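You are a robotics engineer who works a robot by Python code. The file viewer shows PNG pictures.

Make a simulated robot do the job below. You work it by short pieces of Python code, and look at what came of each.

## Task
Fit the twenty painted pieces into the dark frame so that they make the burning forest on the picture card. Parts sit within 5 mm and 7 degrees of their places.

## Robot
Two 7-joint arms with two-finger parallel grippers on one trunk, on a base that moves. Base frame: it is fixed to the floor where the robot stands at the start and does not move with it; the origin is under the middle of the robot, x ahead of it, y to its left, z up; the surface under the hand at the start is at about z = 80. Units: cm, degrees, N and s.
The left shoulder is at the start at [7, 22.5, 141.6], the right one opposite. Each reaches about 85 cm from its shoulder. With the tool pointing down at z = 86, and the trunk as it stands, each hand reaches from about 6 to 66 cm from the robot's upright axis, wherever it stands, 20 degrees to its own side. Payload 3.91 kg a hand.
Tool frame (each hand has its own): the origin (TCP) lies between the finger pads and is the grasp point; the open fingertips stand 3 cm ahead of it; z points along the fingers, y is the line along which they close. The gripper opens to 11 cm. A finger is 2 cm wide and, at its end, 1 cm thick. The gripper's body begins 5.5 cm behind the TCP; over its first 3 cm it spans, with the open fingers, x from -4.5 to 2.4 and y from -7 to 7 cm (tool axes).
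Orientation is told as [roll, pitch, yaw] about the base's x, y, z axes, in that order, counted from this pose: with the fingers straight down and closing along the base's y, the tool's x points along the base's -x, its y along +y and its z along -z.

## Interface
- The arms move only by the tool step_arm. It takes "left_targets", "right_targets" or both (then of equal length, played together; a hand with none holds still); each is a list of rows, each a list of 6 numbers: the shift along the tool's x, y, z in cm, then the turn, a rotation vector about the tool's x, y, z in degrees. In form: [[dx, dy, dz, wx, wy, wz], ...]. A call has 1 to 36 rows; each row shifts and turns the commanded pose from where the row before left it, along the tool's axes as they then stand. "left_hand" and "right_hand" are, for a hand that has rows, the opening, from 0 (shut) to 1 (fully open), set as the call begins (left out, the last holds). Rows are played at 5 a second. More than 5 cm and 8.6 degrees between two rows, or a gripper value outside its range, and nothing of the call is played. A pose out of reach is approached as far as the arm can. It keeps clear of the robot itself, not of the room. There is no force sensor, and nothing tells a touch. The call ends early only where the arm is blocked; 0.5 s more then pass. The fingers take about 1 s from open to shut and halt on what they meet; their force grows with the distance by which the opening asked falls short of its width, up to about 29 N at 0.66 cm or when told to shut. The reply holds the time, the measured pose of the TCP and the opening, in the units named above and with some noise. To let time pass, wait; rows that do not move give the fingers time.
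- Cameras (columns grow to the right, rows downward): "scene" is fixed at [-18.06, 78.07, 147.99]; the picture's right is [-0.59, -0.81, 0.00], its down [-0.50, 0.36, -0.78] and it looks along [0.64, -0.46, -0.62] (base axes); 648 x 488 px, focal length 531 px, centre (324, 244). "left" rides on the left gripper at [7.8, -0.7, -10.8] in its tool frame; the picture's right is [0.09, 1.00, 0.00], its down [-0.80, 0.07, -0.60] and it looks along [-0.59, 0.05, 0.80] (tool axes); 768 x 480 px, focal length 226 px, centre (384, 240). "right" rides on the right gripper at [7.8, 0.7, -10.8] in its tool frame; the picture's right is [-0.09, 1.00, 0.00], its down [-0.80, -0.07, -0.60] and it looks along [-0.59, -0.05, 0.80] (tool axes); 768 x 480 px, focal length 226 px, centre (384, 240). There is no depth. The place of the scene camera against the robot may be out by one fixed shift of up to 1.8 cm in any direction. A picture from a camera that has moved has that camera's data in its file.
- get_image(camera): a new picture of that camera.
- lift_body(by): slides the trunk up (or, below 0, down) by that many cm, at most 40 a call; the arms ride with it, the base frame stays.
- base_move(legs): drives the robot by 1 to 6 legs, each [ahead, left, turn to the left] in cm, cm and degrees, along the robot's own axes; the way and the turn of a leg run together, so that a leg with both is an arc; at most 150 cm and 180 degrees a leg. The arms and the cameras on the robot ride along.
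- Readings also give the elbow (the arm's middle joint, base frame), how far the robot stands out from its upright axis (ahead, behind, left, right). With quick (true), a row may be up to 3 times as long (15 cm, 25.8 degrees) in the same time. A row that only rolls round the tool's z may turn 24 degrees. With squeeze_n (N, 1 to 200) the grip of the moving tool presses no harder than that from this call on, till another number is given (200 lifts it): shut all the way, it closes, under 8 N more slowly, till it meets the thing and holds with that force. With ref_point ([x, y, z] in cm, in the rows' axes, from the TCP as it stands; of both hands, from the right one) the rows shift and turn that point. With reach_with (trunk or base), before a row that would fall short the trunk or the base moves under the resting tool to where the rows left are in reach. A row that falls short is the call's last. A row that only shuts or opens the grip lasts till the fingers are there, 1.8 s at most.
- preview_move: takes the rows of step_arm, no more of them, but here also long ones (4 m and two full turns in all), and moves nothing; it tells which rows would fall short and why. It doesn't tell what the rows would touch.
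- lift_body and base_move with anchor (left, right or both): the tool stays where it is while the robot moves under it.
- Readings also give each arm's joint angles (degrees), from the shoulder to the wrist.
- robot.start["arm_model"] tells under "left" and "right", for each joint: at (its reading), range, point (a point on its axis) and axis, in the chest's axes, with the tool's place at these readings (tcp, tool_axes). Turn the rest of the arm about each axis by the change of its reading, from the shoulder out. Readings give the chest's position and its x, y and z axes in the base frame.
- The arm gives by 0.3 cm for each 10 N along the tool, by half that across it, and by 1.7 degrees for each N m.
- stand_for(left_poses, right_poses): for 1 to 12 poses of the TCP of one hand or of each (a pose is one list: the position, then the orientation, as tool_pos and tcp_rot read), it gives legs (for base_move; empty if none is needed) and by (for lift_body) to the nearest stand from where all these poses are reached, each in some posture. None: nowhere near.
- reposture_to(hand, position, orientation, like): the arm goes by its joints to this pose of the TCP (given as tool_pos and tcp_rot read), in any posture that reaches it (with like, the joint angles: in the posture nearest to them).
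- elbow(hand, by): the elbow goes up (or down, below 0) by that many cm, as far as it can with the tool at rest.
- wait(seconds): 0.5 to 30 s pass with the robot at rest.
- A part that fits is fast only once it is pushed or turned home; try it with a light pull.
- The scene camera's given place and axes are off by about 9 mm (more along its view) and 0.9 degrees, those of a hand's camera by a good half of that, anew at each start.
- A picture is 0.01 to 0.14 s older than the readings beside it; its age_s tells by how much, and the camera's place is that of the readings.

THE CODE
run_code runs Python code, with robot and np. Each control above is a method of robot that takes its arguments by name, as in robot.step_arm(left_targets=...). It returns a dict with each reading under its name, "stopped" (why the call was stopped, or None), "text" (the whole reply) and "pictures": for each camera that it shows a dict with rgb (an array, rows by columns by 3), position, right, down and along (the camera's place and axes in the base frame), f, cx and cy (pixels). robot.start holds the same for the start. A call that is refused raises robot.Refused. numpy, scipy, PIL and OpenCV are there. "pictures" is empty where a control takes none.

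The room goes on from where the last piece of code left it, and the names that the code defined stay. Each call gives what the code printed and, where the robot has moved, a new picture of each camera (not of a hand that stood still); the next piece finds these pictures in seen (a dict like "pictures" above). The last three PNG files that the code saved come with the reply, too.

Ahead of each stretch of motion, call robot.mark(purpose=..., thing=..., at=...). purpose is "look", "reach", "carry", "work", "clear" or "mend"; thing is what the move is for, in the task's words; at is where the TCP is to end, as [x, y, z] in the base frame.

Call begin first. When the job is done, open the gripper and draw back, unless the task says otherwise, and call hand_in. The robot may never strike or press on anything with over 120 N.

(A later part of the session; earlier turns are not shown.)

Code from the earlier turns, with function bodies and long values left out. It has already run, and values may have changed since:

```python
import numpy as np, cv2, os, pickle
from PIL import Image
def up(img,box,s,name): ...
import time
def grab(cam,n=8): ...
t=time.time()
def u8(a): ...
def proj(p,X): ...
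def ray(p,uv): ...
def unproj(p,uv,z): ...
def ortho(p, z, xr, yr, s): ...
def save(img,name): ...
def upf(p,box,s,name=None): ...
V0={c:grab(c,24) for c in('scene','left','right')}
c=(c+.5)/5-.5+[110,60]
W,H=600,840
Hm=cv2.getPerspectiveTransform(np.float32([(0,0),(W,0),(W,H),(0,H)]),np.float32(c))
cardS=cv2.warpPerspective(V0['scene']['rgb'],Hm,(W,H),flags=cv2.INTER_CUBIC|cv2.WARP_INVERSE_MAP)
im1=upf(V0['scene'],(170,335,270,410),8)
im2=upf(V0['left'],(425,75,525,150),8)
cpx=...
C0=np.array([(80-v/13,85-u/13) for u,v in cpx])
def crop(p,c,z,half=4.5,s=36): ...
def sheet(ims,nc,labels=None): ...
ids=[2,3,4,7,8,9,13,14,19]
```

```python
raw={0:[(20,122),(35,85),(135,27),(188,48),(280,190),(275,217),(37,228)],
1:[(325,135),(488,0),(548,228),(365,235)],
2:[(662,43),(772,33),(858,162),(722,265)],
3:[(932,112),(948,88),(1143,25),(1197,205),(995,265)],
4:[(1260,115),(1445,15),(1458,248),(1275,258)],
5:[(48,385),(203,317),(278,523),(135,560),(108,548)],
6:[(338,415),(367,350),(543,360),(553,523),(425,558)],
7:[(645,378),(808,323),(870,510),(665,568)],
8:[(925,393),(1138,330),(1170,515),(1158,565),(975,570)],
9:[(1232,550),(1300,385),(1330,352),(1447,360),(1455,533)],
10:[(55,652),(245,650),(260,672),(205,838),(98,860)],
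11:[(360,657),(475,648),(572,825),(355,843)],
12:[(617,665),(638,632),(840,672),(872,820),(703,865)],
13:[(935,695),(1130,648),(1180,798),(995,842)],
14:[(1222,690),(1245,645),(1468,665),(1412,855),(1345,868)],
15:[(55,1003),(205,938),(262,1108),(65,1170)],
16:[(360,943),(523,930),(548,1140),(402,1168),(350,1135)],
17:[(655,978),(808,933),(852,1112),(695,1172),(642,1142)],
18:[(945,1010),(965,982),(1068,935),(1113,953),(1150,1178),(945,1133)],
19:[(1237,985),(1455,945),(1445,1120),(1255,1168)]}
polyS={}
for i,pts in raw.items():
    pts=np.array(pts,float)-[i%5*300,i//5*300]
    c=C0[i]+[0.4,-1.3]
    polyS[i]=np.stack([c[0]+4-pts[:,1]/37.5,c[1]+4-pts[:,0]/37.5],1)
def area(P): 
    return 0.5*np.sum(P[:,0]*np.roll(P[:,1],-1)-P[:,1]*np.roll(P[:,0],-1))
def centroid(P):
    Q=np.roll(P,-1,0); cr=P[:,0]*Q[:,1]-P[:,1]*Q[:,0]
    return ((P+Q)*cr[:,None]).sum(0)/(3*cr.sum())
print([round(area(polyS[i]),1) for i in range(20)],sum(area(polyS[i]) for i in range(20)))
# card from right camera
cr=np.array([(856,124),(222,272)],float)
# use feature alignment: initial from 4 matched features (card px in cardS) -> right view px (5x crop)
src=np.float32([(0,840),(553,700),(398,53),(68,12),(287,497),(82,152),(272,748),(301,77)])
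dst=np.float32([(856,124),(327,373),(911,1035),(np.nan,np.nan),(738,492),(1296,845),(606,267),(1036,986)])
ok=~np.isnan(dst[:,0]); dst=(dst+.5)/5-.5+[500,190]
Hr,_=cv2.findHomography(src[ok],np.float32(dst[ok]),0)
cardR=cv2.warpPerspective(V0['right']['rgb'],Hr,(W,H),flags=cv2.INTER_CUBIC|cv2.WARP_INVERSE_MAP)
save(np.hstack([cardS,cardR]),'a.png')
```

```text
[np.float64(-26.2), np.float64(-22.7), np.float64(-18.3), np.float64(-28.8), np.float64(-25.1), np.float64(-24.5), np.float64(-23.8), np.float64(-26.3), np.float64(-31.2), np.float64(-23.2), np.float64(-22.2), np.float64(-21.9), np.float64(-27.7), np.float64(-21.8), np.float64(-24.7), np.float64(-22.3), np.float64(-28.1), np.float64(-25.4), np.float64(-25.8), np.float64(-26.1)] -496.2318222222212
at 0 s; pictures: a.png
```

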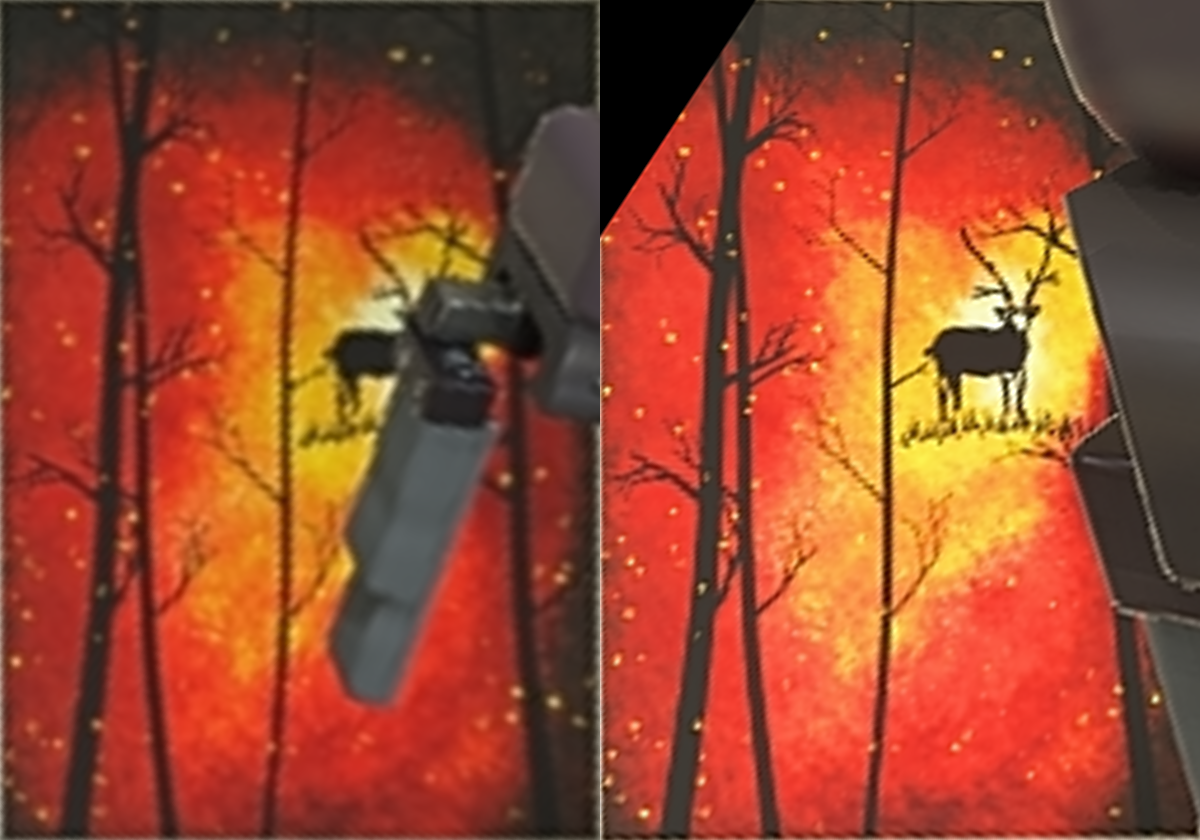

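```python
mS=np.ones((H,W),np.uint8)
cv2.fillPoly(mS,[np.int32([(600,100),(550,100),(510,170),(490,275),(420,275),(390,360),(338,530),(325,650),(345,710),(400,715),(500,440),(505,365),(540,420),(600,430)])],0)
mR=np.ones((H,W),np.uint8)
cv2.fillPoly(mR,[np.int32([(0,0),(165,0),(0,245)]),np.int32([(440,0),(600,0),(600,840),(575,800),(510,615),(465,455),(505,410),(460,190),(500,160),(460,90)])],0)
both=(mS&mR).astype(bool)
def feat(a): 
    a=a/255.; return np.concatenate([a,a**2,a[...,[0]]*a[...,[1]],np.ones(a.shape[:-1]+(1,))],-1)
cb=cv2.GaussianBlur(cardR,(0,0),3); sb=cv2.GaussianBlur(cardS,(0,0),3)
M,*_=np.linalg.lstsq(feat(cb[both]),sb[both],rcond=None)
cardR2=(feat(cardR)@M).astype(np.float32)
card=np.where(mR[...,None]>0,cardR2,cardS); mC=(mS|mR)
FW,FH=19.4,26.1; s=16
def match_all(card,mC,FW,FH,polys,view,z,s=16,pad=2):
    cw,ch=int(FW*s),int(FH*s)
    cd=cv2.resize(card,(cw,ch),interpolation=cv2.INTER_AREA); cm=cv2.resize(mC.astype(np.float32),(cw,ch),interpolation=cv2.INTER_AREA)
    P=int(5*s)
    cd=cv2.copyMakeBorder(cv2.GaussianBlur(cd,(0,0),0.8),P,P,P,P,cv2.BORDER_CONSTANT,value=(0,150,255)); cm=cv2.copyMakeBorder(cm,P,P,P,P,cv2.BORDER_CONSTANT,value=1)
    cd=cd/255
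    out={}
    for i in range(20):
        c=centroid(polys[i]); half=5
        im=crop(view,c,z,half,s)/255
        n=im.shape[0]
        m=np.zeros((n,n),np.uint8)
        pp=np.stack([(c[1]+half-polys[i][:,1])*s,(c[0]+half-polys[i][:,0])*s],1)
        cv2.fillPoly(m,[np.int32(pp*16)],1,shift=4); m=cv2.erode(m,np.ones((5,5),np.uint8)).astype(np.float32)
        res=[]
        for a in np.arange(0,360,2):
            R=cv2.getRotationMatrix2D((half*s,half*s),a,1)
            t=cv2.warpAffine(im,R,(n,n)); tm=cv2.warpAffine(m,R,(n,n))
            cc=lambda A,B: cv2.matchTemplate(A.astype(np.float32),B.astype(np.float32),cv2.TM_CCORR)
            N=cc(cm,tm)+1e-3
            E=0
            for k in range(3):
                a1=cd[...,k];t1=t[...,k]
                Sab=cc(a1*cm,t1*tm);Saa=cc(a1*a1*cm,tm);Sbb=cc(cm,t1*t1*tm);Sa=cc(a1*cm,tm);Sb=cc(cm,t1*tm)
                E=E+(Saa+Sbb-2*Sab)/N-0.75*((Sa-Sb)/N)**2
            E[N<0.4*tm.sum()]=9
            j=np.unravel_index(E.argmin(),E.shape)
            res.append((E[j],a,(j[1]+half*s-P)/s,(j[0]+half*s-P)/s))
        res.sort(); b=res[0]
        alt=[r for r in res if abs((r[1]-b[1]+180)%360-180)>20 or np.hypot(r[2]-b[2],r[3]-b[3])>2][0]
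        out[i]=b; print(i,np.round(b,4),np.round(alt,4))
    return out
sol=match_all(card,mC,FW,FH,polyS,V0['scene'],82)
def rot(a): a=np.radians(a); return np.array([[np.cos(a),-np.sin(a)],[np.sin(a),np.cos(a)]])
def assemble(sol,polys,view,z,FW,FH,s=40):
    Wd,Hd=int((FW+2)*s),int((FH+2)*s)
    A=np.zeros((Hd,Wd,3),np.float32)+90
    for i,(e,a,u,v) in sol.items():
        c=centroid(polys[i]); half=5
        im=crop(view,c,z,half,s); n=im.shape[0]
        m=np.zeros((n,n),np.uint8)
        pp=np.stack([(c[1]+half-polys[i][:,1])*s,(c[0]+half-polys[i][:,0])*s],1)
        cv2.fillPoly(m,[np.int32(pp*16)],1,shift=4)
        R=cv2.getRotationMatrix2D((half*s,half*s),a,1); R[:,2]+=np.array([u+1,v+1])*s-half*s
        t=cv2.warpAffine(im,R,(Wd,Hd)); tm=cv2.warpAffine(m,R,(Wd,Hd))
        A[tm>0]=t[tm>0]
    A=np.ascontiguousarray(u8(A))
    for i,(e,a,u,v) in sol.items(): cv2.putText(A,str(i),(int((u+1)*s)-10,int((v+1)*s)),0,0.8,(255,255,255),2)
    return A
A=assemble(sol,polyS,V0['scene'],82,FW,FH)
cd=cv2.copyMakeBorder(cv2.resize(card,(int(FW*40),int(FH*40))),40,40,40,40,cv2.BORDER_CONSTANT)
save(np.hstack([A[:1120,:850],u8(cd)[:1120,:850]]),'a.png')
```

```text
0 [9.80000e-03 3.42000e+02 1.30000e+01 1.84375e+01] [ 0.0199  4.     13.     18.5   ]
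1 [6.600e-03 2.560e+02 7.875e+00 2.375e+01] [1.79000e-02 2.36000e+02 1.16875e+01 2.30000e+01]
2 [4.40000e-03 1.66000e+02 1.75625e+01 1.85000e+01] [2.2500e-02 2.8200e+02 1.0375e+01 2.6250e+00]
3 [2.2000e-03 7.4000e+01 1.6750e+01 2.9375e+00] [1.25000e-02 5.20000e+01 1.61875e+01 3.37500e+00]
4 [1.26000e-02 1.76000e+02 2.31250e+00 1.34375e+01] [2.330e-02 1.680e+02 2.875e+00 5.875e+00]
5 [ 0.0788 32.     15.5625  7.1875] [8.62000e-02 2.92000e+02 1.40000e+01 1.74375e+01]
6 [1.61000e-02 7.60000e+01 1.65625e+01 1.38125e+01] [5.12000e-02 9.60000e+01 1.62500e+01 1.63125e+01]
7 [7.0000e-03 7.2000e+01 2.6875e+00 2.6250e+00] [1.9100e-02 5.8000e+01 8.6875e+00 2.8750e+00]
8 [1.19000e-02 7.40000e+01 2.81250e+00 2.31875e+01] [3.2200e-02 8.4000e+01 4.3125e+00 4.9375e+00]
9 [4.90000e-03 3.56000e+02 1.68125e+01 2.37500e+01] [1.19000e-02 6.40000e+01 1.41875e+01 3.43750e+00]
10 [ 0.0439  2.     12.375  12.9375] [1.04800e-01 3.30000e+02 1.61875e+01 9.93750e+00]
11 [1.10000e-02 8.60000e+01 2.81250e+00 1.80625e+01] [3.2600e-02 2.7800e+02 5.6875e+00 2.2625e+01]
12 [2.42000e-02 1.70000e+02 7.87500e+00 1.33125e+01] [5.53000e-02 3.48000e+02 1.05625e+01 1.86875e+01]
13 [7.0000e-03 7.2000e+01 7.3125e+00 2.6250e+00] [8.70000e-03 3.60000e+01 1.39375e+01 3.62500e+00]
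14 [8.40000e-03 3.52000e+02 1.21875e+01 2.26250e+01] [1.06000e-02 1.40000e+01 1.26250e+01 2.26875e+01]
15 [5.95000e-02 3.42000e+02 1.23125e+01 8.31250e+00] [ 0.0933  6.     16.25    8.5625]
16 [1.9500e-02 3.5600e+02 1.1875e+01 3.0625e+00] [2.4100e-02 3.3400e+02 1.3375e+01 3.9375e+00]
17 [2.0800e-02 1.6800e+02 7.4375e+00 7.8125e+00] [3.000e-02 3.200e+02 1.275e+01 1.775e+01]
18 [9.800e-03 1.700e+02 7.250e+00 1.825e+01] [2.1700e-02 2.6800e+02 1.2375e+01 2.0500e+01]
19 [8.4000e-03 8.2000e+01 2.3750e+00 7.9375e+00] [2.21000e-02 9.20000e+01 1.55000e+01 2.08125e+01]
at 0 s; pictures: a.png
```

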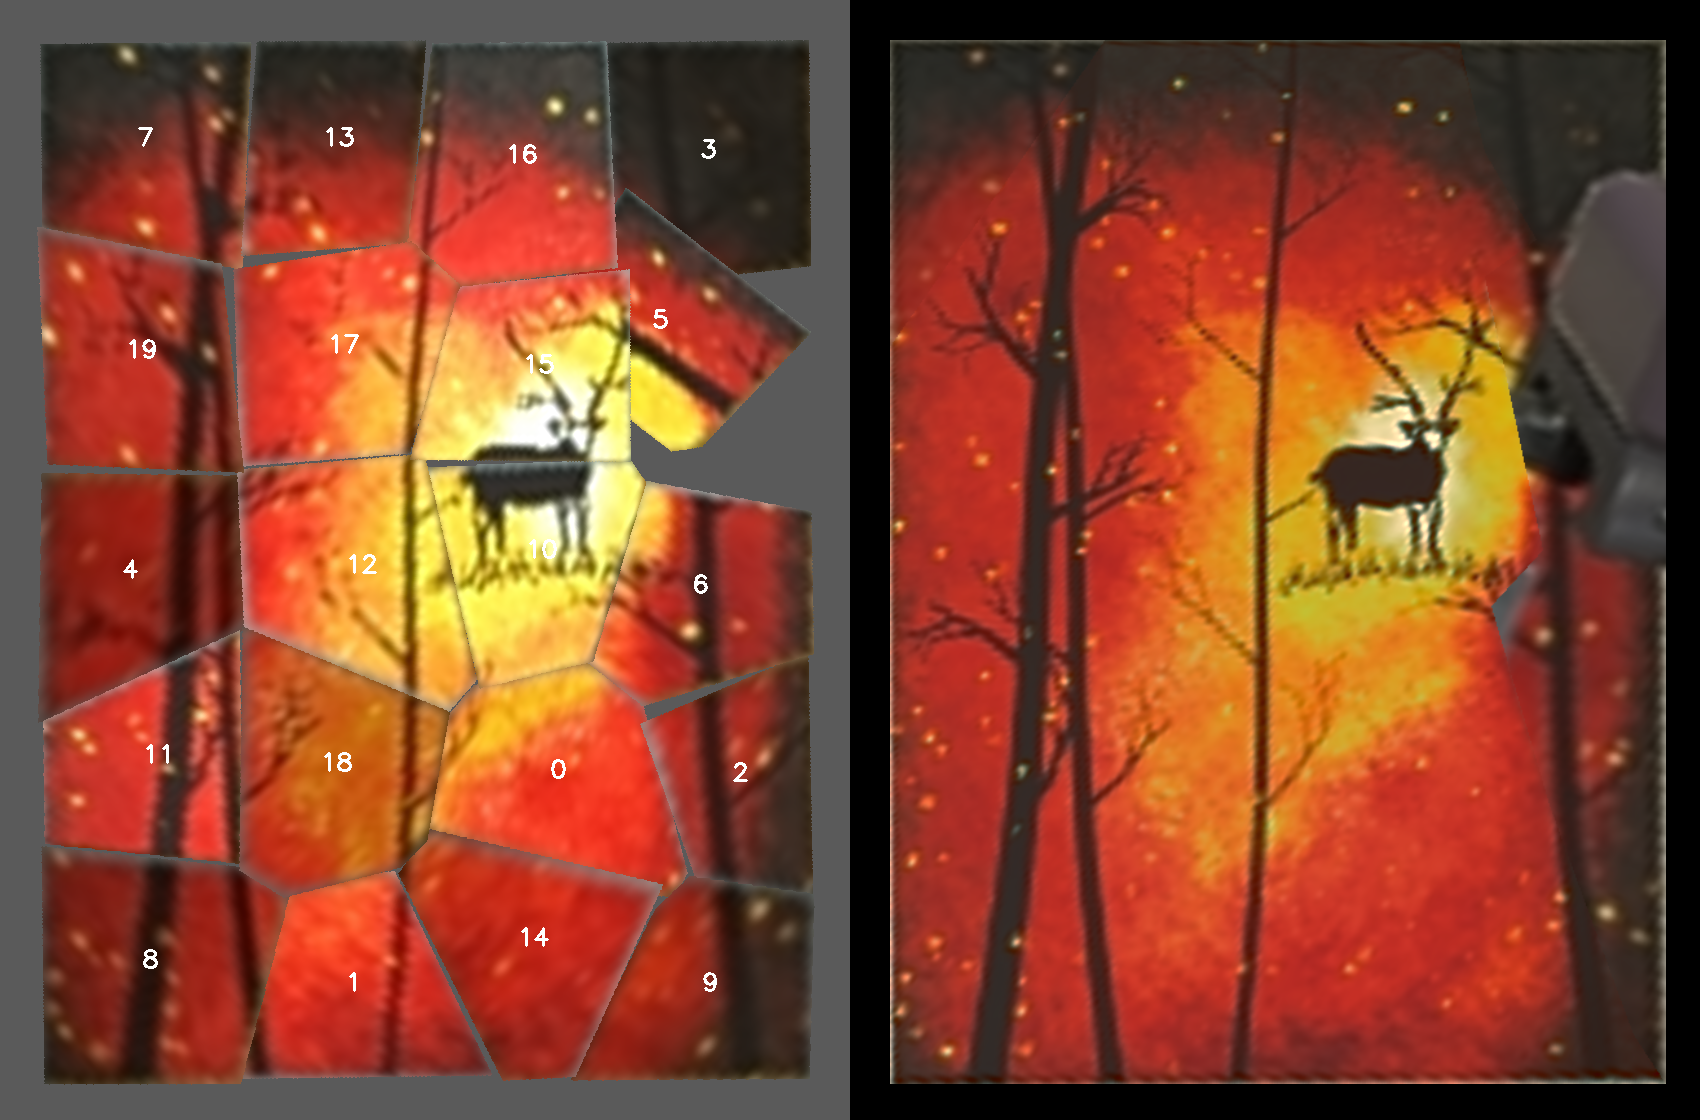

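```python
from scipy.optimize import least_squares
from scipy.spatial.transform import Rotation as Rot
from scipy import ndimage as ndi
sol[5]=(0,340,17.0,8.5)
ims=[upf(V0['right'],(265,25,485,280),4), ]
save(ims[0],'a.png')
upf(V0['scene'],(330,145,515,260),7,'b.png')
upf(V0['left'],(0,60,260,270),5,'c.png')
```

```text
at 0 s; pictures: a.png, b.png, c.png
```

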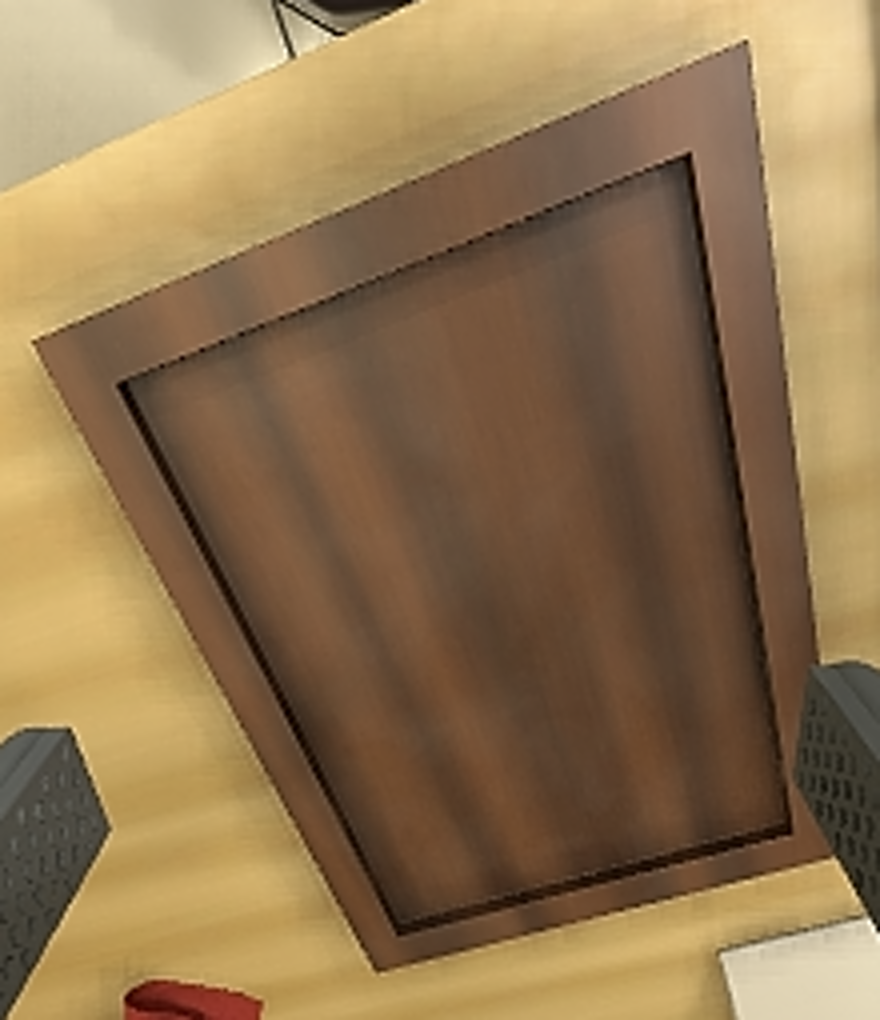

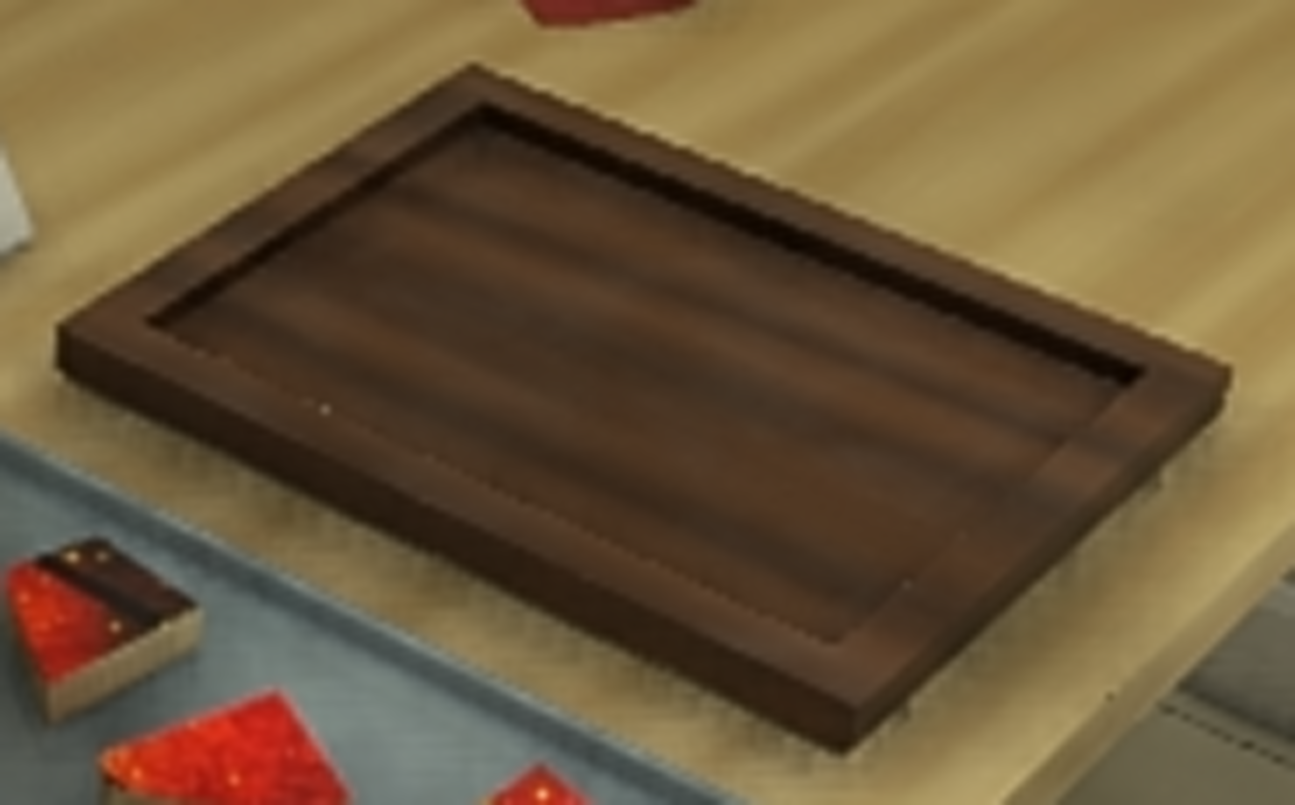

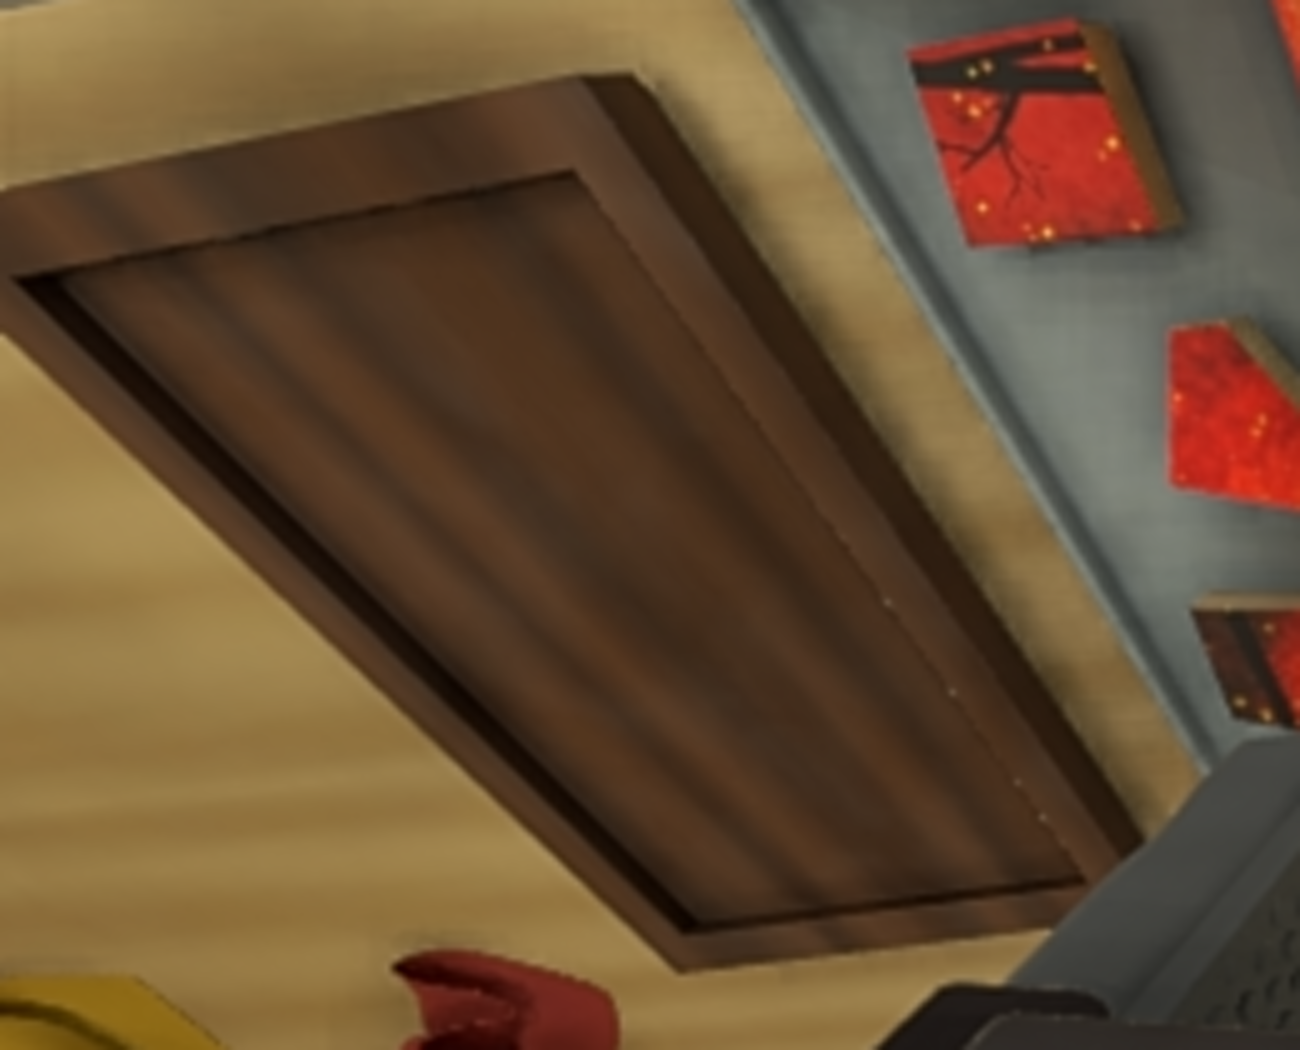

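```python
def fromcrop(pts,off,s): return (np.array(pts,float)+.5)/s-.5+off
obs=[] # (cam,key,uv)
def add(cam,keys,pts,off,s):
    for k,p in zip(keys,fromcrop(pts,off,s)): obs.append((cam,k,p))
add('right',['iBL','iBR','iTR','iTL','oBL','oBR','oTR'],[(693,152),(117,384),(397,937),(793,834),(748,41),(33,343),(378,972)],[265,25],4)
add('scene',['iTL','iTR','iBR','iBL','oTL','oTR','oBR','oBL','bTL','bBL','bBR'],[(143,321),(482,103),(1146,374),(835,643),(57,326),(472,62),(1232,370),(857,708),(57,367),(846,754),(1225,410)],[330,145],7)
add('left',['iBL','iBR','iTR','iTL','oBL','oTR','bBL'],[(577,171),(14,277),(692,932),(1087,882),(582,74),(681,973),(632,73)],[0,60],5)
rawL={7:[(640,385),(803,330),(866,515),(660,568)],11:[(350,660),(472,650),(572,835),(352,847)],12:[(614,665),(633,637),(838,678),(871,822),(703,868)],
13:[(928,695),(1127,648),(1177,802),(992,840)],16:[(360,945),(520,933),(550,1138),(400,1170),(347,1137)],17:[(656,980),(810,933),(855,1115),(698,1173),(642,1142)],
19:[(1238,978),(1457,940),(1447,1120),(1257,1165)],0:[(14,122),(28,95),(122,43),(180,62),(278,205),(272,228),(25,238)],5:[(38,392),(195,330),(273,532),(125,568),(100,557)],
2:[(655,55),(768,42),(850,178),(720,265)],3:[(922,120),(932,98),(1133,35),(1186,210),(985,270)],14:[(1222,690),(1240,645),(1465,668),(1412,853),(1342,868)],18:[(945,1010),(965,982),(1068,935),(1112,953),(1153,1178),(945,1130)]}
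rawR={2:[(15,60),(128,42),(222,188),(83,277)],3:[None,(305,92),(515,25),(568,208),(363,275)],4:[(637,113),(818,8),(842,243),(657,255)],7:[(908,92),(1078,37),(1142,228),(930,287)],
9:[(22,555),(88,385),(113,352),(240,357),(252,535)],13:[(308,413),(513,363),(565,522),(375,558)],14:[(605,402),(627,355),(863,380),(808,568),(738,585)],19:[(930,397),(1158,362),(1148,545),None]}
for i in range(20):
    for j,v in enumerate(polyS[i]): obs.append(('scene',(i,j),proj(V0['scene'],[*v,82])))
for cam,rw,off,idx in(('left',rawL,[0,0],list(range(20))),('right',rawR,[.2,.8],ids)):
    for i,pts in rw.items():
        k=idx.index(i); c=C0[i]+off
        for j,p in enumerate(pts):
            if p is None: continue
            p=np.array(p,float)-[k%5*300,k//5*300]
            obs.append((cam,(i,j),proj(V0[cam],[c[0]+4-p[1]/37.5,c[1]+4-p[0]/37.5,82])))
def camR(p): 
    R=np.stack([p['right'],p['down'],p['along']],1); U,_,Vt=np.linalg.svd(R); return U@Vt
def corr(p,d,df=0,k1=0):
    R=camR(p); R2=R@Rot.from_rotvec(np.radians(d[3:6])).as_matrix()
    q=dict(p); q['position']=p['position']+R@d[:3]; q['right'],q['down'],q['along']=R2.T; q['f']=p['f']*(1+df); q['k1']=k1
    return q
def proj(p,X):
    X=np.asarray(X,float); d=X-p['position']
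    z=d@p['along']; x=(d@p['right'])/z; y=(d@p['down'])/z
    k=1+p.get('k1',0)*(x*x+y*y)
    return np.stack([p['cx']+p['f']*x*k,p['cy']+p['f']*y*k],-1)
SG={'TL':(1,1),'TR':(1,-1),'BR':(-1,-1),'BL':(-1,1)}
vk=[(i,j) for i in range(20) for j in range(len(polyS[i]))]; vi={k:n for n,k in enumerate(vk)}
def unpack(x):
    cams={c:corr(V0[c],x[8*n:8*n+6],x[8*n+6],x[8*n+7]) for n,c in enumerate(('scene','left','right'))}
    return cams,x[24:33],x[33:].reshape(-1,2)
def res(x,sk):
    cams,F,Vx=unpack(x); r=[]
    for cam,k,uv in obs:
        if isinstance(k,str):
            sx,sy=SG[k[1:]]; b=0 if k[0]=='i' else F[5]
            q=F[:2]+rot(F[2])@[sx*(F[3]/2+b),sy*(F[4]/2+b)]; X=[*q,F[7] if k[0]=='b' else F[6]]
        else: X=[*Vx[vi[k]],F[8]]
        r.append((proj(cams[cam],X)-uv)/0.4)
    pr=[x[0:3]/.9,x[3:6]/.6,x[8:11]/.3,x[11:14]/.35,x[16:19]/.3,x[19:22]/.35,x[[6,14,22]]/sk[0],x[[7,15,23]]/sk[1]]
    return np.concatenate(r+pr)
x0=np.concatenate([np.zeros(24),[52,2,12,26,19.4,2,82,80,82],np.concatenate([polyS[i] for i in range(20)]).ravel()])
for sk in((1e-5,1e-5),(1e-5,.05),(.03,.05)):
    S=least_squares(res,x0,args=(sk,),x_scale='jac')
    print(sk,S.cost,len(obs)); print(S.x[:24].reshape(3,8).round(3)); print(S.x[24:33].round(2))
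    if sk==(1e-5,1e-5): S0=S
```

```text
(1e-05, 1e-05) 82.90780046614898 216
[[-0.822 -0.659 -0.211 -0.239  0.046 -0.474 -0.     0.   ]
 [-0.137  0.103 -0.657 -0.446 -0.187 -0.133 -0.    -0.   ]
 [ 0.125 -0.225  0.656  0.116  0.263  0.456  0.     0.   ]]
[51.05  2.36 13.18 25.62 19.22  1.95 83.48 81.86 83.4 ]
(1e-05, 0.05) 82.70944630794534 216
[[-0.833 -0.671 -0.214 -0.256  0.04  -0.458 -0.    -0.002]
 [-0.136  0.094 -0.649 -0.46  -0.158 -0.105 -0.    -0.   ]
 [ 0.124 -0.218  0.649  0.161  0.306  0.479  0.     0.001]]
[51.04  2.39 13.18 25.62 19.22  1.95 83.47 81.85 83.4 ]
(0.03, 0.05) 77.55872190482569 216
[[-0.762 -0.537 -0.058 -0.233 -0.043 -0.491 -0.007 -0.024]
 [-0.074  0.124 -0.409 -0.435  0.023 -0.123 -0.012 -0.002]
 [ 0.043 -0.223  0.399  0.049  0.276  0.433  0.003  0.   ]]
[51.08  2.27 13.16 25.79 19.37  1.96 83.4  81.77 83.31]
at 0 s; pictures: none, as the robot has not moved
```

```python
cams0,F0,Vx=unpack(S0.x)
poly={i:np.array([Vx[vi[(i,j)]] for j in range(len(polyS[i]))]) for i in range(20)}
print(sum(-area(poly[i]) for i in range(20)),F0[3]*F0[4])
# grasp candidates: closing direction normal to an edge; pads 2 cm wide
def clipx(P,a,b):
    # y-range of convex polygon P within a<=x<=b ; returns (ymin,xmin_at),(ymax,xmax_at)
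    pts=[p for p in P if a<=p[0]<=b]
    for p,q in zip(P,np.roll(P,-1,0)):
        for xx in(a,b):
            if (p[0]-xx)*(q[0]-xx)<0: pts.append(p+(q-p)*(xx-p[0])/(q[0]-p[0]))
    return np.array(pts)
def grasps(P,hw=0.9):
    c=centroid(P); out=[]
    n=len(P)
    for e in range(n):
        t=P[(e+1)%n]-P[e]; L=np.linalg.norm(t); t/=L
        if L<2: continue
        ang=np.degrees(np.arctan2(t[1],t[0]))
        Q=(P-c)@rot(ang)   # x along edge
        sg=np.sign(Q[e,1]); ye=Q[e,1]; xa,xb=sorted([Q[e,0],Q[(e+1)%n,0]])
        for x0 in np.arange(-1.6,1.61,0.1):
            pts=clipx(Q,x0-hw,x0+hw); d=np.abs(pts[:,1]-ye); k=d.argmax(); xc=pts[k,0]
            lo,hi=max(xa,x0-hw),min(xb,x0+hw)
            # slope at contact
            inner=abs(abs(xc-x0)-hw)>1e-6
            p2=clipx(Q,xc-0.05,xc+0.05); 
            if inner: sl=0
            else:
                s_=np.sign(x0-xc); a_=clipx(Q,xc+s_*0.1-1e-3,xc+s_*0.1+1e-3); 
                sl=np.degrees(np.arctan((d[k]-np.abs(a_[:,1]-ye).max())/0.1)) if len(a_) else 90
            marg=min(xc-lo,hi-xc)
            out.append(dict(e=e,ang=ang,x0=x0,w=d[k],inner=inner,sl=sl,marg=marg,cover=hi-lo,ctr=c+rot(ang)@[x0,ye-sg*d[k]/2]))
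    return out
for i in range(20):
    P=poly[i]; n=len(P)
    E=np.roll(P,-1,0)-P
    print(i,'len',np.linalg.norm(E,axis=1).round(1),'ang',(np.degrees(np.arctan2(E[:,1],E[:,0]))%180).round(0))
    G=grasps(P)
    for e in sorted(set(g['e'] for g in G)):
        Ge=[g for g in G if g['e']==e]
        a=[g for g in Ge if not g['inner'] and abs(g['x0'])<0.06]
        b=sorted([g for g in Ge if g['inner']],key=lambda g:-g['marg']+0.2*abs(g['x0']))[:1]
        print('    e',e,[('edge',round(g['sl']),round(g['w'],1),round(g['cover'],1)) for g in a],[('vert x0',round(g['x0'],1),'marg',round(g['marg'],2),'w',round(g['w'],1)) for g in b])
```

```text
float64(-1.3), 'marg', np.float64(0.88), 'w', np.float64(4.9))]
    e 2 [('edge', 25, np.float64(5.4), np.float64(1.8))] [('vert x0', np.float64(-1.4), 'marg', np.float64(0.2), 'w', np.float64(6.0))]
    e 3 [('edge', 3, np.float64(4.9), np.float64(1.8))] []
5 len [4.4 5.7 3.9 0.8 4.6] ang [113.  21. 104.  66.  21.]
    e 0 [('edge', 8, np.float64(5.5), np.float64(1.8))] [('vert x0', np.float64(1.4), 'marg', np.float64(0.18), 'w', np.float64(5.7))]
    e 1 [('edge', 0, np.float64(4.4), np.float64(1.8))] [('vert x0', np.float64(1.6), 'marg', np.float64(0.53), 'w', np.float64(4.4))]
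    e 2 [('edge', 8, np.float64(5.5), np.float64(1.8))] [('vert x0', np.float64(-1.6), 'marg', np.float64(0.64), 'w', np.float64(5.6))]
    e 4 [('edge', 0, np.float64(4.4), np.float64(1.8))] []
6 len [1.9 4.6 4.3 3.5 4.4] ang [156.  87.   4. 106.  32.]
    e 1 [] [('vert x0', np.float64(-0.6), 'marg', np.float64(0.89), 'w', np.float64(5.3))]
    e 2 [('edge', 28, np.float64(5.4), np.float64(1.8))] [('vert x0', np.float64(-0.9), 'marg', np.float64(0.87), 'w', np.float64(5.5))]
    e 3 [('edge', 18, np.float64(5.4), np.float64(1.8))] [('vert x0', np.float64(0.7), 'marg', np.float64(-0.05), 'w', np.float64(5.6))]
    e 4 [] [('vert x0', np.float64(0.6), 'marg', np.float64(0.86), 'w', np.float64(5.3))]
7 len [4.5 5.1 5.6 5. ] ang [108.  19. 105.   6.]
    e 0 [('edge', 3, np.float64(5.1), np.float64(1.8))] []
    e 1 [('edge', 12, np.float64(5.3), np.float64(1.8))] [('vert x0', np.float64(1.6), 'marg', np.float64(0.26), 'w', np.float64(5.6))]
    e 2 [('edge', 3, np.float64(5.1), np.float64(1.8))] [('vert x0', np.float64(-1.6), 'marg', np.float64(0.13), 'w', np.float64(5.1))]
    e 3 [('edge', 12, np.float64(5.3), np.float64(1.8))] [('vert x0', np.float64(-1.6), 'marg', np.float64(0.54), 'w', np.float64(5.5))]
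8 len [5.8 4.9 1.3 4.8 4.8] ang [107.  10. 167.  92.  16.]
    e 0 [('edge', 15, np.float64(5.8), np.float64(1.8))] [('vert x0', np.float64(1.6), 'marg', np.float64(0.71), 'w', np.float64(6.0))]
    e 1 [('edge', 6, np.float64(5.6), np.float64(1.8))] [('vert x0', np.float64(-1.6), 'marg', np.float64(0.16), 'w', np.float64(5.8))]
    e 3 [('edge', 15, np.float64(5.8), np.float64(1.8))] [('vert x0', np.float64(-1.6), 'marg', np.float64(0.29), 'w', np.float64(6.1))]
    e 4 [('edge', 6, np.float64(5.6), np.float64(1.8))] []
9 len [4.6 1.1 3.2 4.5 5.9] ang [158. 140.  88.   4.  95.]
    e 0 [] [('vert x0', np.float64(-0.9), 'marg', np.float64(0.87), 'w', np.float64(5.3))]
    e 2 [('edge', 7, np.float64(4.9), np.float64(1.8))] []
    e 3 [('edge', 25, np.float64(5.2), np.float64(1.8))] [('vert x0', np.float64(1.4), 'marg', np.float64(-0.1), 'w', np.float64(5.9))]
    e 4 [] [('vert x0', np.float64(0.7), 'marg', np.float64(0.89), 'w', np.float64(4.9))]
10 len [5.  0.7 4.6 2.9 5.5] ang [ 91.  35. 162. 102.  12.]
    e 0 [('edge', 11, np.float64(5.3), np.float64(1.8))] [('vert x0', np.float64(-1.5), 'marg', np.float64(0.89), 'w', np.float64(5.4))]
    e 2 [('edge', 30, np.float64(5.0), np.float64(1.8))] [('vert x0', np.float64(-1.3), 'marg', np.float64(0.86), 'w', np.float64(5.3))]
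    e 3 [('edge', 11, np.float64(5.3), np.float64(1.7))] [('vert x0', np.float64(1.2), 'marg', np.float64(-0.02), 'w', np.float64(5.5))]
    e 4 [('edge', 30, np.float64(5.0), np.float64(1.8))] [('vert x0', np.float64(1.2), 'marg', np.float64(0.87), 'w', np.float64(5.2))]
11 len [3.1 5.4 5.7 4.9] ang [ 95.  28.  94. 180.]
    e 0 [('edge', 1, np.float64(4.9), np.float64(1.8))] []
    e 1 [('edge', 29, np.float64(5.1), np.float64(1.8))] [('vert x0', np.float64(1.0), 'marg', np.float64(0.88), 'w', np.float64(5.2))]
    e 2 [('edge', 1, np.float64(4.9), np.float64(1.8))] [('vert x0', np.float64(-1.0), 'marg', np.float64(0.88), 'w', np.float64(4.9))]
    e 3 [('edge', 29, np.float64(5.1), np.float64(1.8))] [('vert x0', np.float64(-1.5), 'marg', np.float64(0.4), 'w', np.float64(5.7))]
12 len [0.9 5.4 3.9 4.6 5.8] ang [147.  79.  13. 105.  24.]
    e 1 [] [('vert x0', np.float64(-0.5), 'marg', np.float64(0.89), 'w', np.float64(5.6))]
    e 2 [('edge', 11, np.float64(5.3), np.float64(1.8))] []
    e 3 [('edge', 26, np.float64(5.7), np.float64(1.8))] [('vert x0', np.float64(1.2), 'marg', np.float64(-0.14), 'w', np.float64(6.3))]
    e 4 [] [('vert x0', np.float64(0.7), 'marg', np.float64(0.87), 'w', np.float64(5.2))]
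13 len [5.4 4.2 4.9 4.1] ang [104.  18. 101.  25.]
    e 0 [('edge', 2, np.float64(4.1), np.float64(1.8))] []
    e 1 [('edge', 7, np.float64(5.2), np.float64(1.8))] [('vert x0', np.float64(-1.4), 'marg', np.float64(-0.41), 'w', np.float64(5.3))]
    e 2 [('edge', 2, np.float64(4.1), np.float64(1.8))] [('vert x0', np.float64(-1.6), 'marg', np.float64(0.2), 'w', np.float64(4.2))]
    e 3 [('edge', 7, np.float64(5.2), np.float64(1.8))] [('vert x0', np.float64(1.5), 'marg', np.float64(0.87), 'w', np.float64(5.3))]
14 len [1.3 6.  5.  1.9 5.7] ang [155.  84. 164. 103.  35.]
    e 1 [] [('vert x0', np.float64(0.2), 'marg', np.float64(0.88), 'w', np.float64(5.5))]
    e 2 [] [('vert x0', np.float64(-0.3), 'marg', np.float64(0.89), 'w', np.float64(6.1))]
    e 4 [] [('vert x0', np.float64(-0.2), 'marg', np.float64(0.85), 'w', np.float64(5.6))]
15 len [4.3 4.7 5.4 4.4] ang [114.  19. 108.   4.]
    e 0 [('edge', 6, np.float64(4.5), np.float64(1.8))] [('vert x0', np.float64(1.6), 'marg', np.float64(0.29), 'w', np.float64(4.7))]
    e 1 [('edge', 15, np.float64(5.1), np.float64(1.8))] [('vert x0', np.float64(1.3), 'marg', np.float64(0.12), 'w', np.float64(5.4))]
    e 2 [('edge', 6, np.float64(4.5), np.float64(1.8))] [('vert x0', np.float64(-1.6), 'marg', np.float64(0.1), 'w', np.float64(4.7))]
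    e 3 [('edge', 15, np.float64(5.1), np.float64(1.8))] [('vert x0', np.float64(-1.5), 'marg', np.float64(0.89), 'w', np.float64(5.3))]
16 len [4.2 5.4 4.  1.6 5. ] ang [ 94.   8. 102.  58. 177.]
    e 0 [('edge', 7, np.float64(5.9), np.float64(1.8))] [('vert x0', np.float64(-1.1), 'marg', np.float64(0.63), 'w', np.float64(5.9))]
    e 1 [('edge', 11, np.float64(5.0), np.float64(1.8))] [('vert x0', np.float64(1.6), 'marg', np.float64(0.62), 'w', np.float64(5.2))]
    e 2 [('edge', 7, np.float64(5.9), np.float64(1.8))] [('vert x0', np.float64(0.9), 'marg', np.float64(0.14), 'w', np.float64(6.0))]
    e 4 [('edge', 11, np.float64(5.0), np.float64(1.8))] [('vert x0', np.float64(-1.5), 'marg', np.float64(0.26), 'w', np.float64(5.3))]
17 len [4.2 4.9 4.4 1.6 4.3] ang [107.  14. 110.  61. 175.]
    e 0 [('edge', 3, np.float64(5.1), np.float64(1.8))] [('vert x0', np.float64(-1.1), 'marg', np.float64(-0.42), 'w', np.float64(5.1))]
    e 1 [('edge', 18, np.float64(5.3), np.float64(1.8))] [('vert x0', np.float64(1.3), 'marg', np.float64(0.63), 'w', np.float64(5.6))]
    e 2 [('edge', 3, np.float64(5.1), np.float64(1.8))] [('vert x0', np.float64(1.3), 'marg', np.float64(0.73), 'w', np.float64(5.1))]
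    e 4 [('edge', 18, np.float64(5.3), np.float64(1.8))] [('vert x0', np.float64(-1.2), 'marg', np.float64(0.84), 'w', np.float64(5.5))]
18 len [0.9 3.  1.3 6.  5.6 3.2] ang [144. 115.  68.  10.  77.   0.]
    e 1 [('edge', 37, np.float64(6.4), np.float64(1.8))] [('vert x0', np.float64(1.0), 'marg', np.float64(0.64), 'w', np.float64(6.7))]
    e 3 [('edge', 10, np.float64(5.0), np.float64(1.8))] [('vert x0', np.float64(1.4), 'marg', np.float64(0.88), 'w', np.float64(5.1))]
    e 4 [] [('vert x0', np.float64(0.2), 'marg', np.float64(0.87), 'w', np.float64(5.7))]
    e 5 [('edge', 10, np.float64(5.0), np.float64(1.8))] []
19 len [5.8 4.7 5.1 4.9] ang [ 99. 177. 103.   6.]
    e 0 [('edge', 4, np.float64(4.8), np.float64(1.8))] []
    e 1 [('edge', 9, np.float64(5.5), np.float64(1.8))] [('vert x0', np.float64(-1.6), 'marg', np.float64(0.79), 'w', np.float64(5.7))]
    e 2 [('edge', 4, np.float64(4.8), np.float64(1.8))] [('vert x0', np.float64(1.6), 'marg', np.float64(0.13), 'w', np.float64(4.9))]
    e 3 [('edge', 9, np.float64(5.5), np.float64(1.8))] [('vert x0', np.float64(1.6), 'marg', np.float64(-0.34), 'w', np.float64(5.8))]
at 0 s; pictures: none, as the robot has not moved
```

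```python
print(sum(-area(poly[i]) for i in range(20)),F0[3]*F0[4])
for i in range(5):
    P=poly[i]; E=np.roll(P,-1,0)-P
    print(i,'len',np.linalg.norm(E,axis=1).round(1),'ang',(np.degrees(np.arctan2(E[:,1],E[:,0]))%180).round(0))
# occlusion masks of the grippers in the start views (hand drawn, generous)
def mk(shape,polys):
    m=np.zeros(shape,np.uint8); 
    for p in polys: cv2.fillPoly(m,[np.int32(p)],1)
    return m
V0['left']['occ']=mk((480,768),[[(0,480),(0,400),(140,300),(178,255),(200,252),(240,205),(276,183),(297,186),(299,215),(268,262),(470,278),(450,225),(460,200),(474,198),(545,280),(580,340),(768,400),(768,480)]])
V0['right']['occ']=mk((480,768),[[(0,480),(80,390),(150,305),(230,232),(268,204),(286,204),(296,232),(258,300),(495,286),(460,220),(466,187),(488,188),(580,275),(645,370),(740,480)]])
V0['scene']['occ']=np.zeros((488,648),np.uint8)
def edge_meas(view,A,B,rng=2.0,step=1.0,trim=0.12,off=None):
    """A,B 3D ends; returns list of (t, uv, strength). colour-gradient peak along the image normal"""
    a,b=proj(view,A),proj(view,B); L=np.linalg.norm(b-a)
    if L<4: return []
    n=max(2,int(L*(1-2*trim)/step)); tt=np.linspace(max(trim,1.5/L),1-max(trim,1.5/L),n)
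    X=A+(B-A)*tt[:,None]; uv=proj(view,X); d=(b-a)/L; nr=np.array([-d[1],d[0]])
    h,w=view['rgb'].shape[:2]
    ss=np.arange(-rng-1,rng+1.01,0.25)
    G=uv[:,None,:]+ss[None,:,None]*nr
    ok=(G[...,0].min(1)>1)&(G[...,0].max(1)<w-2)&(G[...,1].min(1)>1)&(G[...,1].max(1)<h-2)
    G=G.astype(np.float32)
    if 'occ' in view: ok&=cv2.remap(view['occ'],G[...,0],G[...,1],cv2.INTER_NEAREST).max(1)==0
    pr=cv2.remap(view['rgb'].astype(np.float32),G[...,0],G[...,1],cv2.INTER_CUBIC)
    pr=ndi.gaussian_filter1d(pr,0.8,axis=0,mode='nearest')
    g=np.linalg.norm(ndi.gaussian_filter1d(pr,1.6,axis=1,order=1,mode='nearest'),axis=2)*4
    out=[]
    for k in range(n):
        if not ok[k]: continue
        gg=g[k]*np.exp(-0.5*(ss/(rng*1.0))**2); j=4+gg[4:-4].argmax()
        while 0<j<len(ss)-1 and max(g[k,j-1],g[k,j+1])>g[k,j]: j+=1 if g[k,j+1]>g[k,j-1] else -1
        if j<=2 or j>=len(ss)-3 or g[k,j]<5: continue
        o=0.5*(g[k,j-1]-g[k,j+1])/(g[k,j-1]-2*g[k,j]+g[k,j+1])
        out.append((tt[k],uv[k]+(ss[j]+o*0.25)*nr,g[k,j]))
    return out
def linedist(view,A,B,uv):
    a,b=proj(view,A),proj(view,B); d=b-a; d=d/np.linalg.norm(d,axis=-1,keepdims=True)
    return (uv[...,0]-a[...,0])*(-d[...,1])+(uv[...,1]-a[...,1])*d[...,0]
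def framepts(F,b,z): return np.array([[*(F[:2]+rot(F[2])@[sx*(F[3]/2+b),sy*(F[4]/2+b)]),z] for sx,sy in SG.values()])
def allpts(x):
    cams,F,Vx=unpack(x[:-1]); n=len(Vx)
    X=np.concatenate([np.c_[Vx,np.full(n,F[8])],np.c_[Vx,np.full(n,F[8]-x[-1])],framepts(F,0,F[6]),framepts(F,F[5],F[6]),framepts(F,F[5],F[7])])
    return cams,X
nV=len(vk)
def collect(x,rng):
    cams,X=allpts(x); O={}
    for c,v in cams.items():
        L=[]
        def ad(a,b):
            for t,uv,g in edge_meas(v,X[a],X[b],rng): L.append((a,b,uv[0],uv[1],min(1,g/25)))
        def facing(a,b):
            e=X[b]-X[a]; nrm=np.array([-e[1],e[0]])/np.hypot(*e[:2])   # clockwise polygons: outward = left normal
            d=v['position']-(X[a]+X[b])/2; return nrm@d[:2]/d[2]
        def wide(a,b,a2):
            return abs(linedist(v,X[a],X[b],proj(v,X[a2])))
        for i in range(20):
            n=len(poly[i])
            for j in range(n):
                a,b=vi[(i,j)],vi[(i,(j+1)%n)]
                fc=facing(a,b); wd=wide(a,b,a+nV)
                if fc<0 or wd>2.5: ad(a,b)
                if fc>0 and wd>2.5 and i not in(10,11): ad(a+nV,b+nV)
        for j in range(4):
            a,b=2*nV+j,2*nV+(j+1)%4
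            if facing(a,b)<-0.15: ad(a,b)
            if facing(a+4,b+4)<0: ad(a+4,b+4)
            elif wide(a+4,b+4,a+8)>2.5: ad(a+8,b+8)
        O[c]=np.array(L)
    return O
def res2(x,O,xp):
    cams,X=allpts(x); r=[]
    for c,L in O.items():
        r.append(linedist(cams[c],X[L[:,0].astype(int)],X[L[:,1].astype(int)],L[:,2:4])*L[:,4]/0.4)
    pr=[x[0:3]/.9,x[3:6]/.6,x[8:11]/.3,x[11:14]/.35,x[16:19]/.3,x[19:22]/.35,x[[6,14,22]]/1e-5,x[[7,15,23]]/1e-5,(x[33:-1]-xp[33:-1])/0.3]
    return np.concatenate(r+pr)
x=np.r_[S0.x,1.5]; xp=x.copy()
for rng in(2,1.5,1.5):
    O=collect(x,rng); S=least_squares(res2,x,args=(O,xp),x_scale='jac',loss='soft_l1',max_nfev=15); x=S.x
    print(S.cost,[len(v) for v in O.values()],x[24:33].round(2),x[-1])
print(x[:24].reshape(3,8).round(3))
cams0,F0,Vx=unpack(x[:-1]); x_start=x.copy()
poly={i:np.array([Vx[vi[(i,j)]] for j in range(len(polyS[i]))]) for i in range(20)}
per=sum(np.linalg.norm(np.roll(P,-1,0)-P,axis=1).sum() for P in poly.values())
A_=sum(-area(poly[i]) for i in range(20))
print(A_,F0[3]*F0[4],per,'mean inset',(F0[3]*F0[4]-A_)/per)
def draw_poly(im,pp,col=(0,255,0),t=1): cv2.polylines(im,[np.int32(np.round(np.array(pp)*16))],True,col,t,cv2.LINE_AA,shift=4)
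for c,nm in(('left','a.png'),('scene','b.png')):
    ims=[]
    for i in range(20):
        cc=centroid(poly[i]); im=np.ascontiguousarray(u8(crop(cams0[c],cc,F0[8],4,37.5)))
        draw_poly(im,np.stack([(cc[1]+4-poly[i][:,1])*37.5,(cc[0]+4-poly[i][:,0])*37.5],1)); ims.append(im)
    save(sheet(ims,5),nm)
```

```text
476.66319278849613 492.33560014080206
0 len [0.9 2.9 1.5 4.5 0.7 6.3 3. ] ang [156. 119.  71.  34. 169.  93.   8.]
1 len [5.5 6.1 4.8 2.8] ang [130.  15.  93.  22.]
2 len [3.  4.2 4.2 5.8] ang [ 98.  32. 124.  17.]
3 len [0.7 5.5 4.9 5.5 4.3] ang [152. 108.  17. 107.  23.]
4 len [5.4 6.  4.7 3.7] ang [119.   5.  93.   8.]
1590.213012553735 [2431, 2380, 2499] [51.05  2.34 13.2  25.63 19.27  1.96 83.49 81.65 83.38] 1.5270630648829917
1253.9848922766596 [2425, 2370, 2471] [51.05  2.34 13.21 25.63 19.26  1.96 83.49 81.64 83.38] 1.5230143559195095
1231.5694378260678 [2428, 2385, 2465] [51.05  2.35 13.21 25.61 19.25  1.96 83.5  81.65 83.39] 1.5245490015871122
[[-0.889 -0.656 -0.188 -0.233  0.096 -0.472  0.    -0.   ]
 [-0.213  0.115 -0.597 -0.398 -0.123 -0.075 -0.    -0.   ]
 [ 0.127 -0.252  0.738  0.097  0.329  0.436  0.     0.   ]]
473.71342417715664 493.13766717949966 390.473287740293 mean inset 0.04974538236598208
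at 0 s; pictures: a.png, b.png
```

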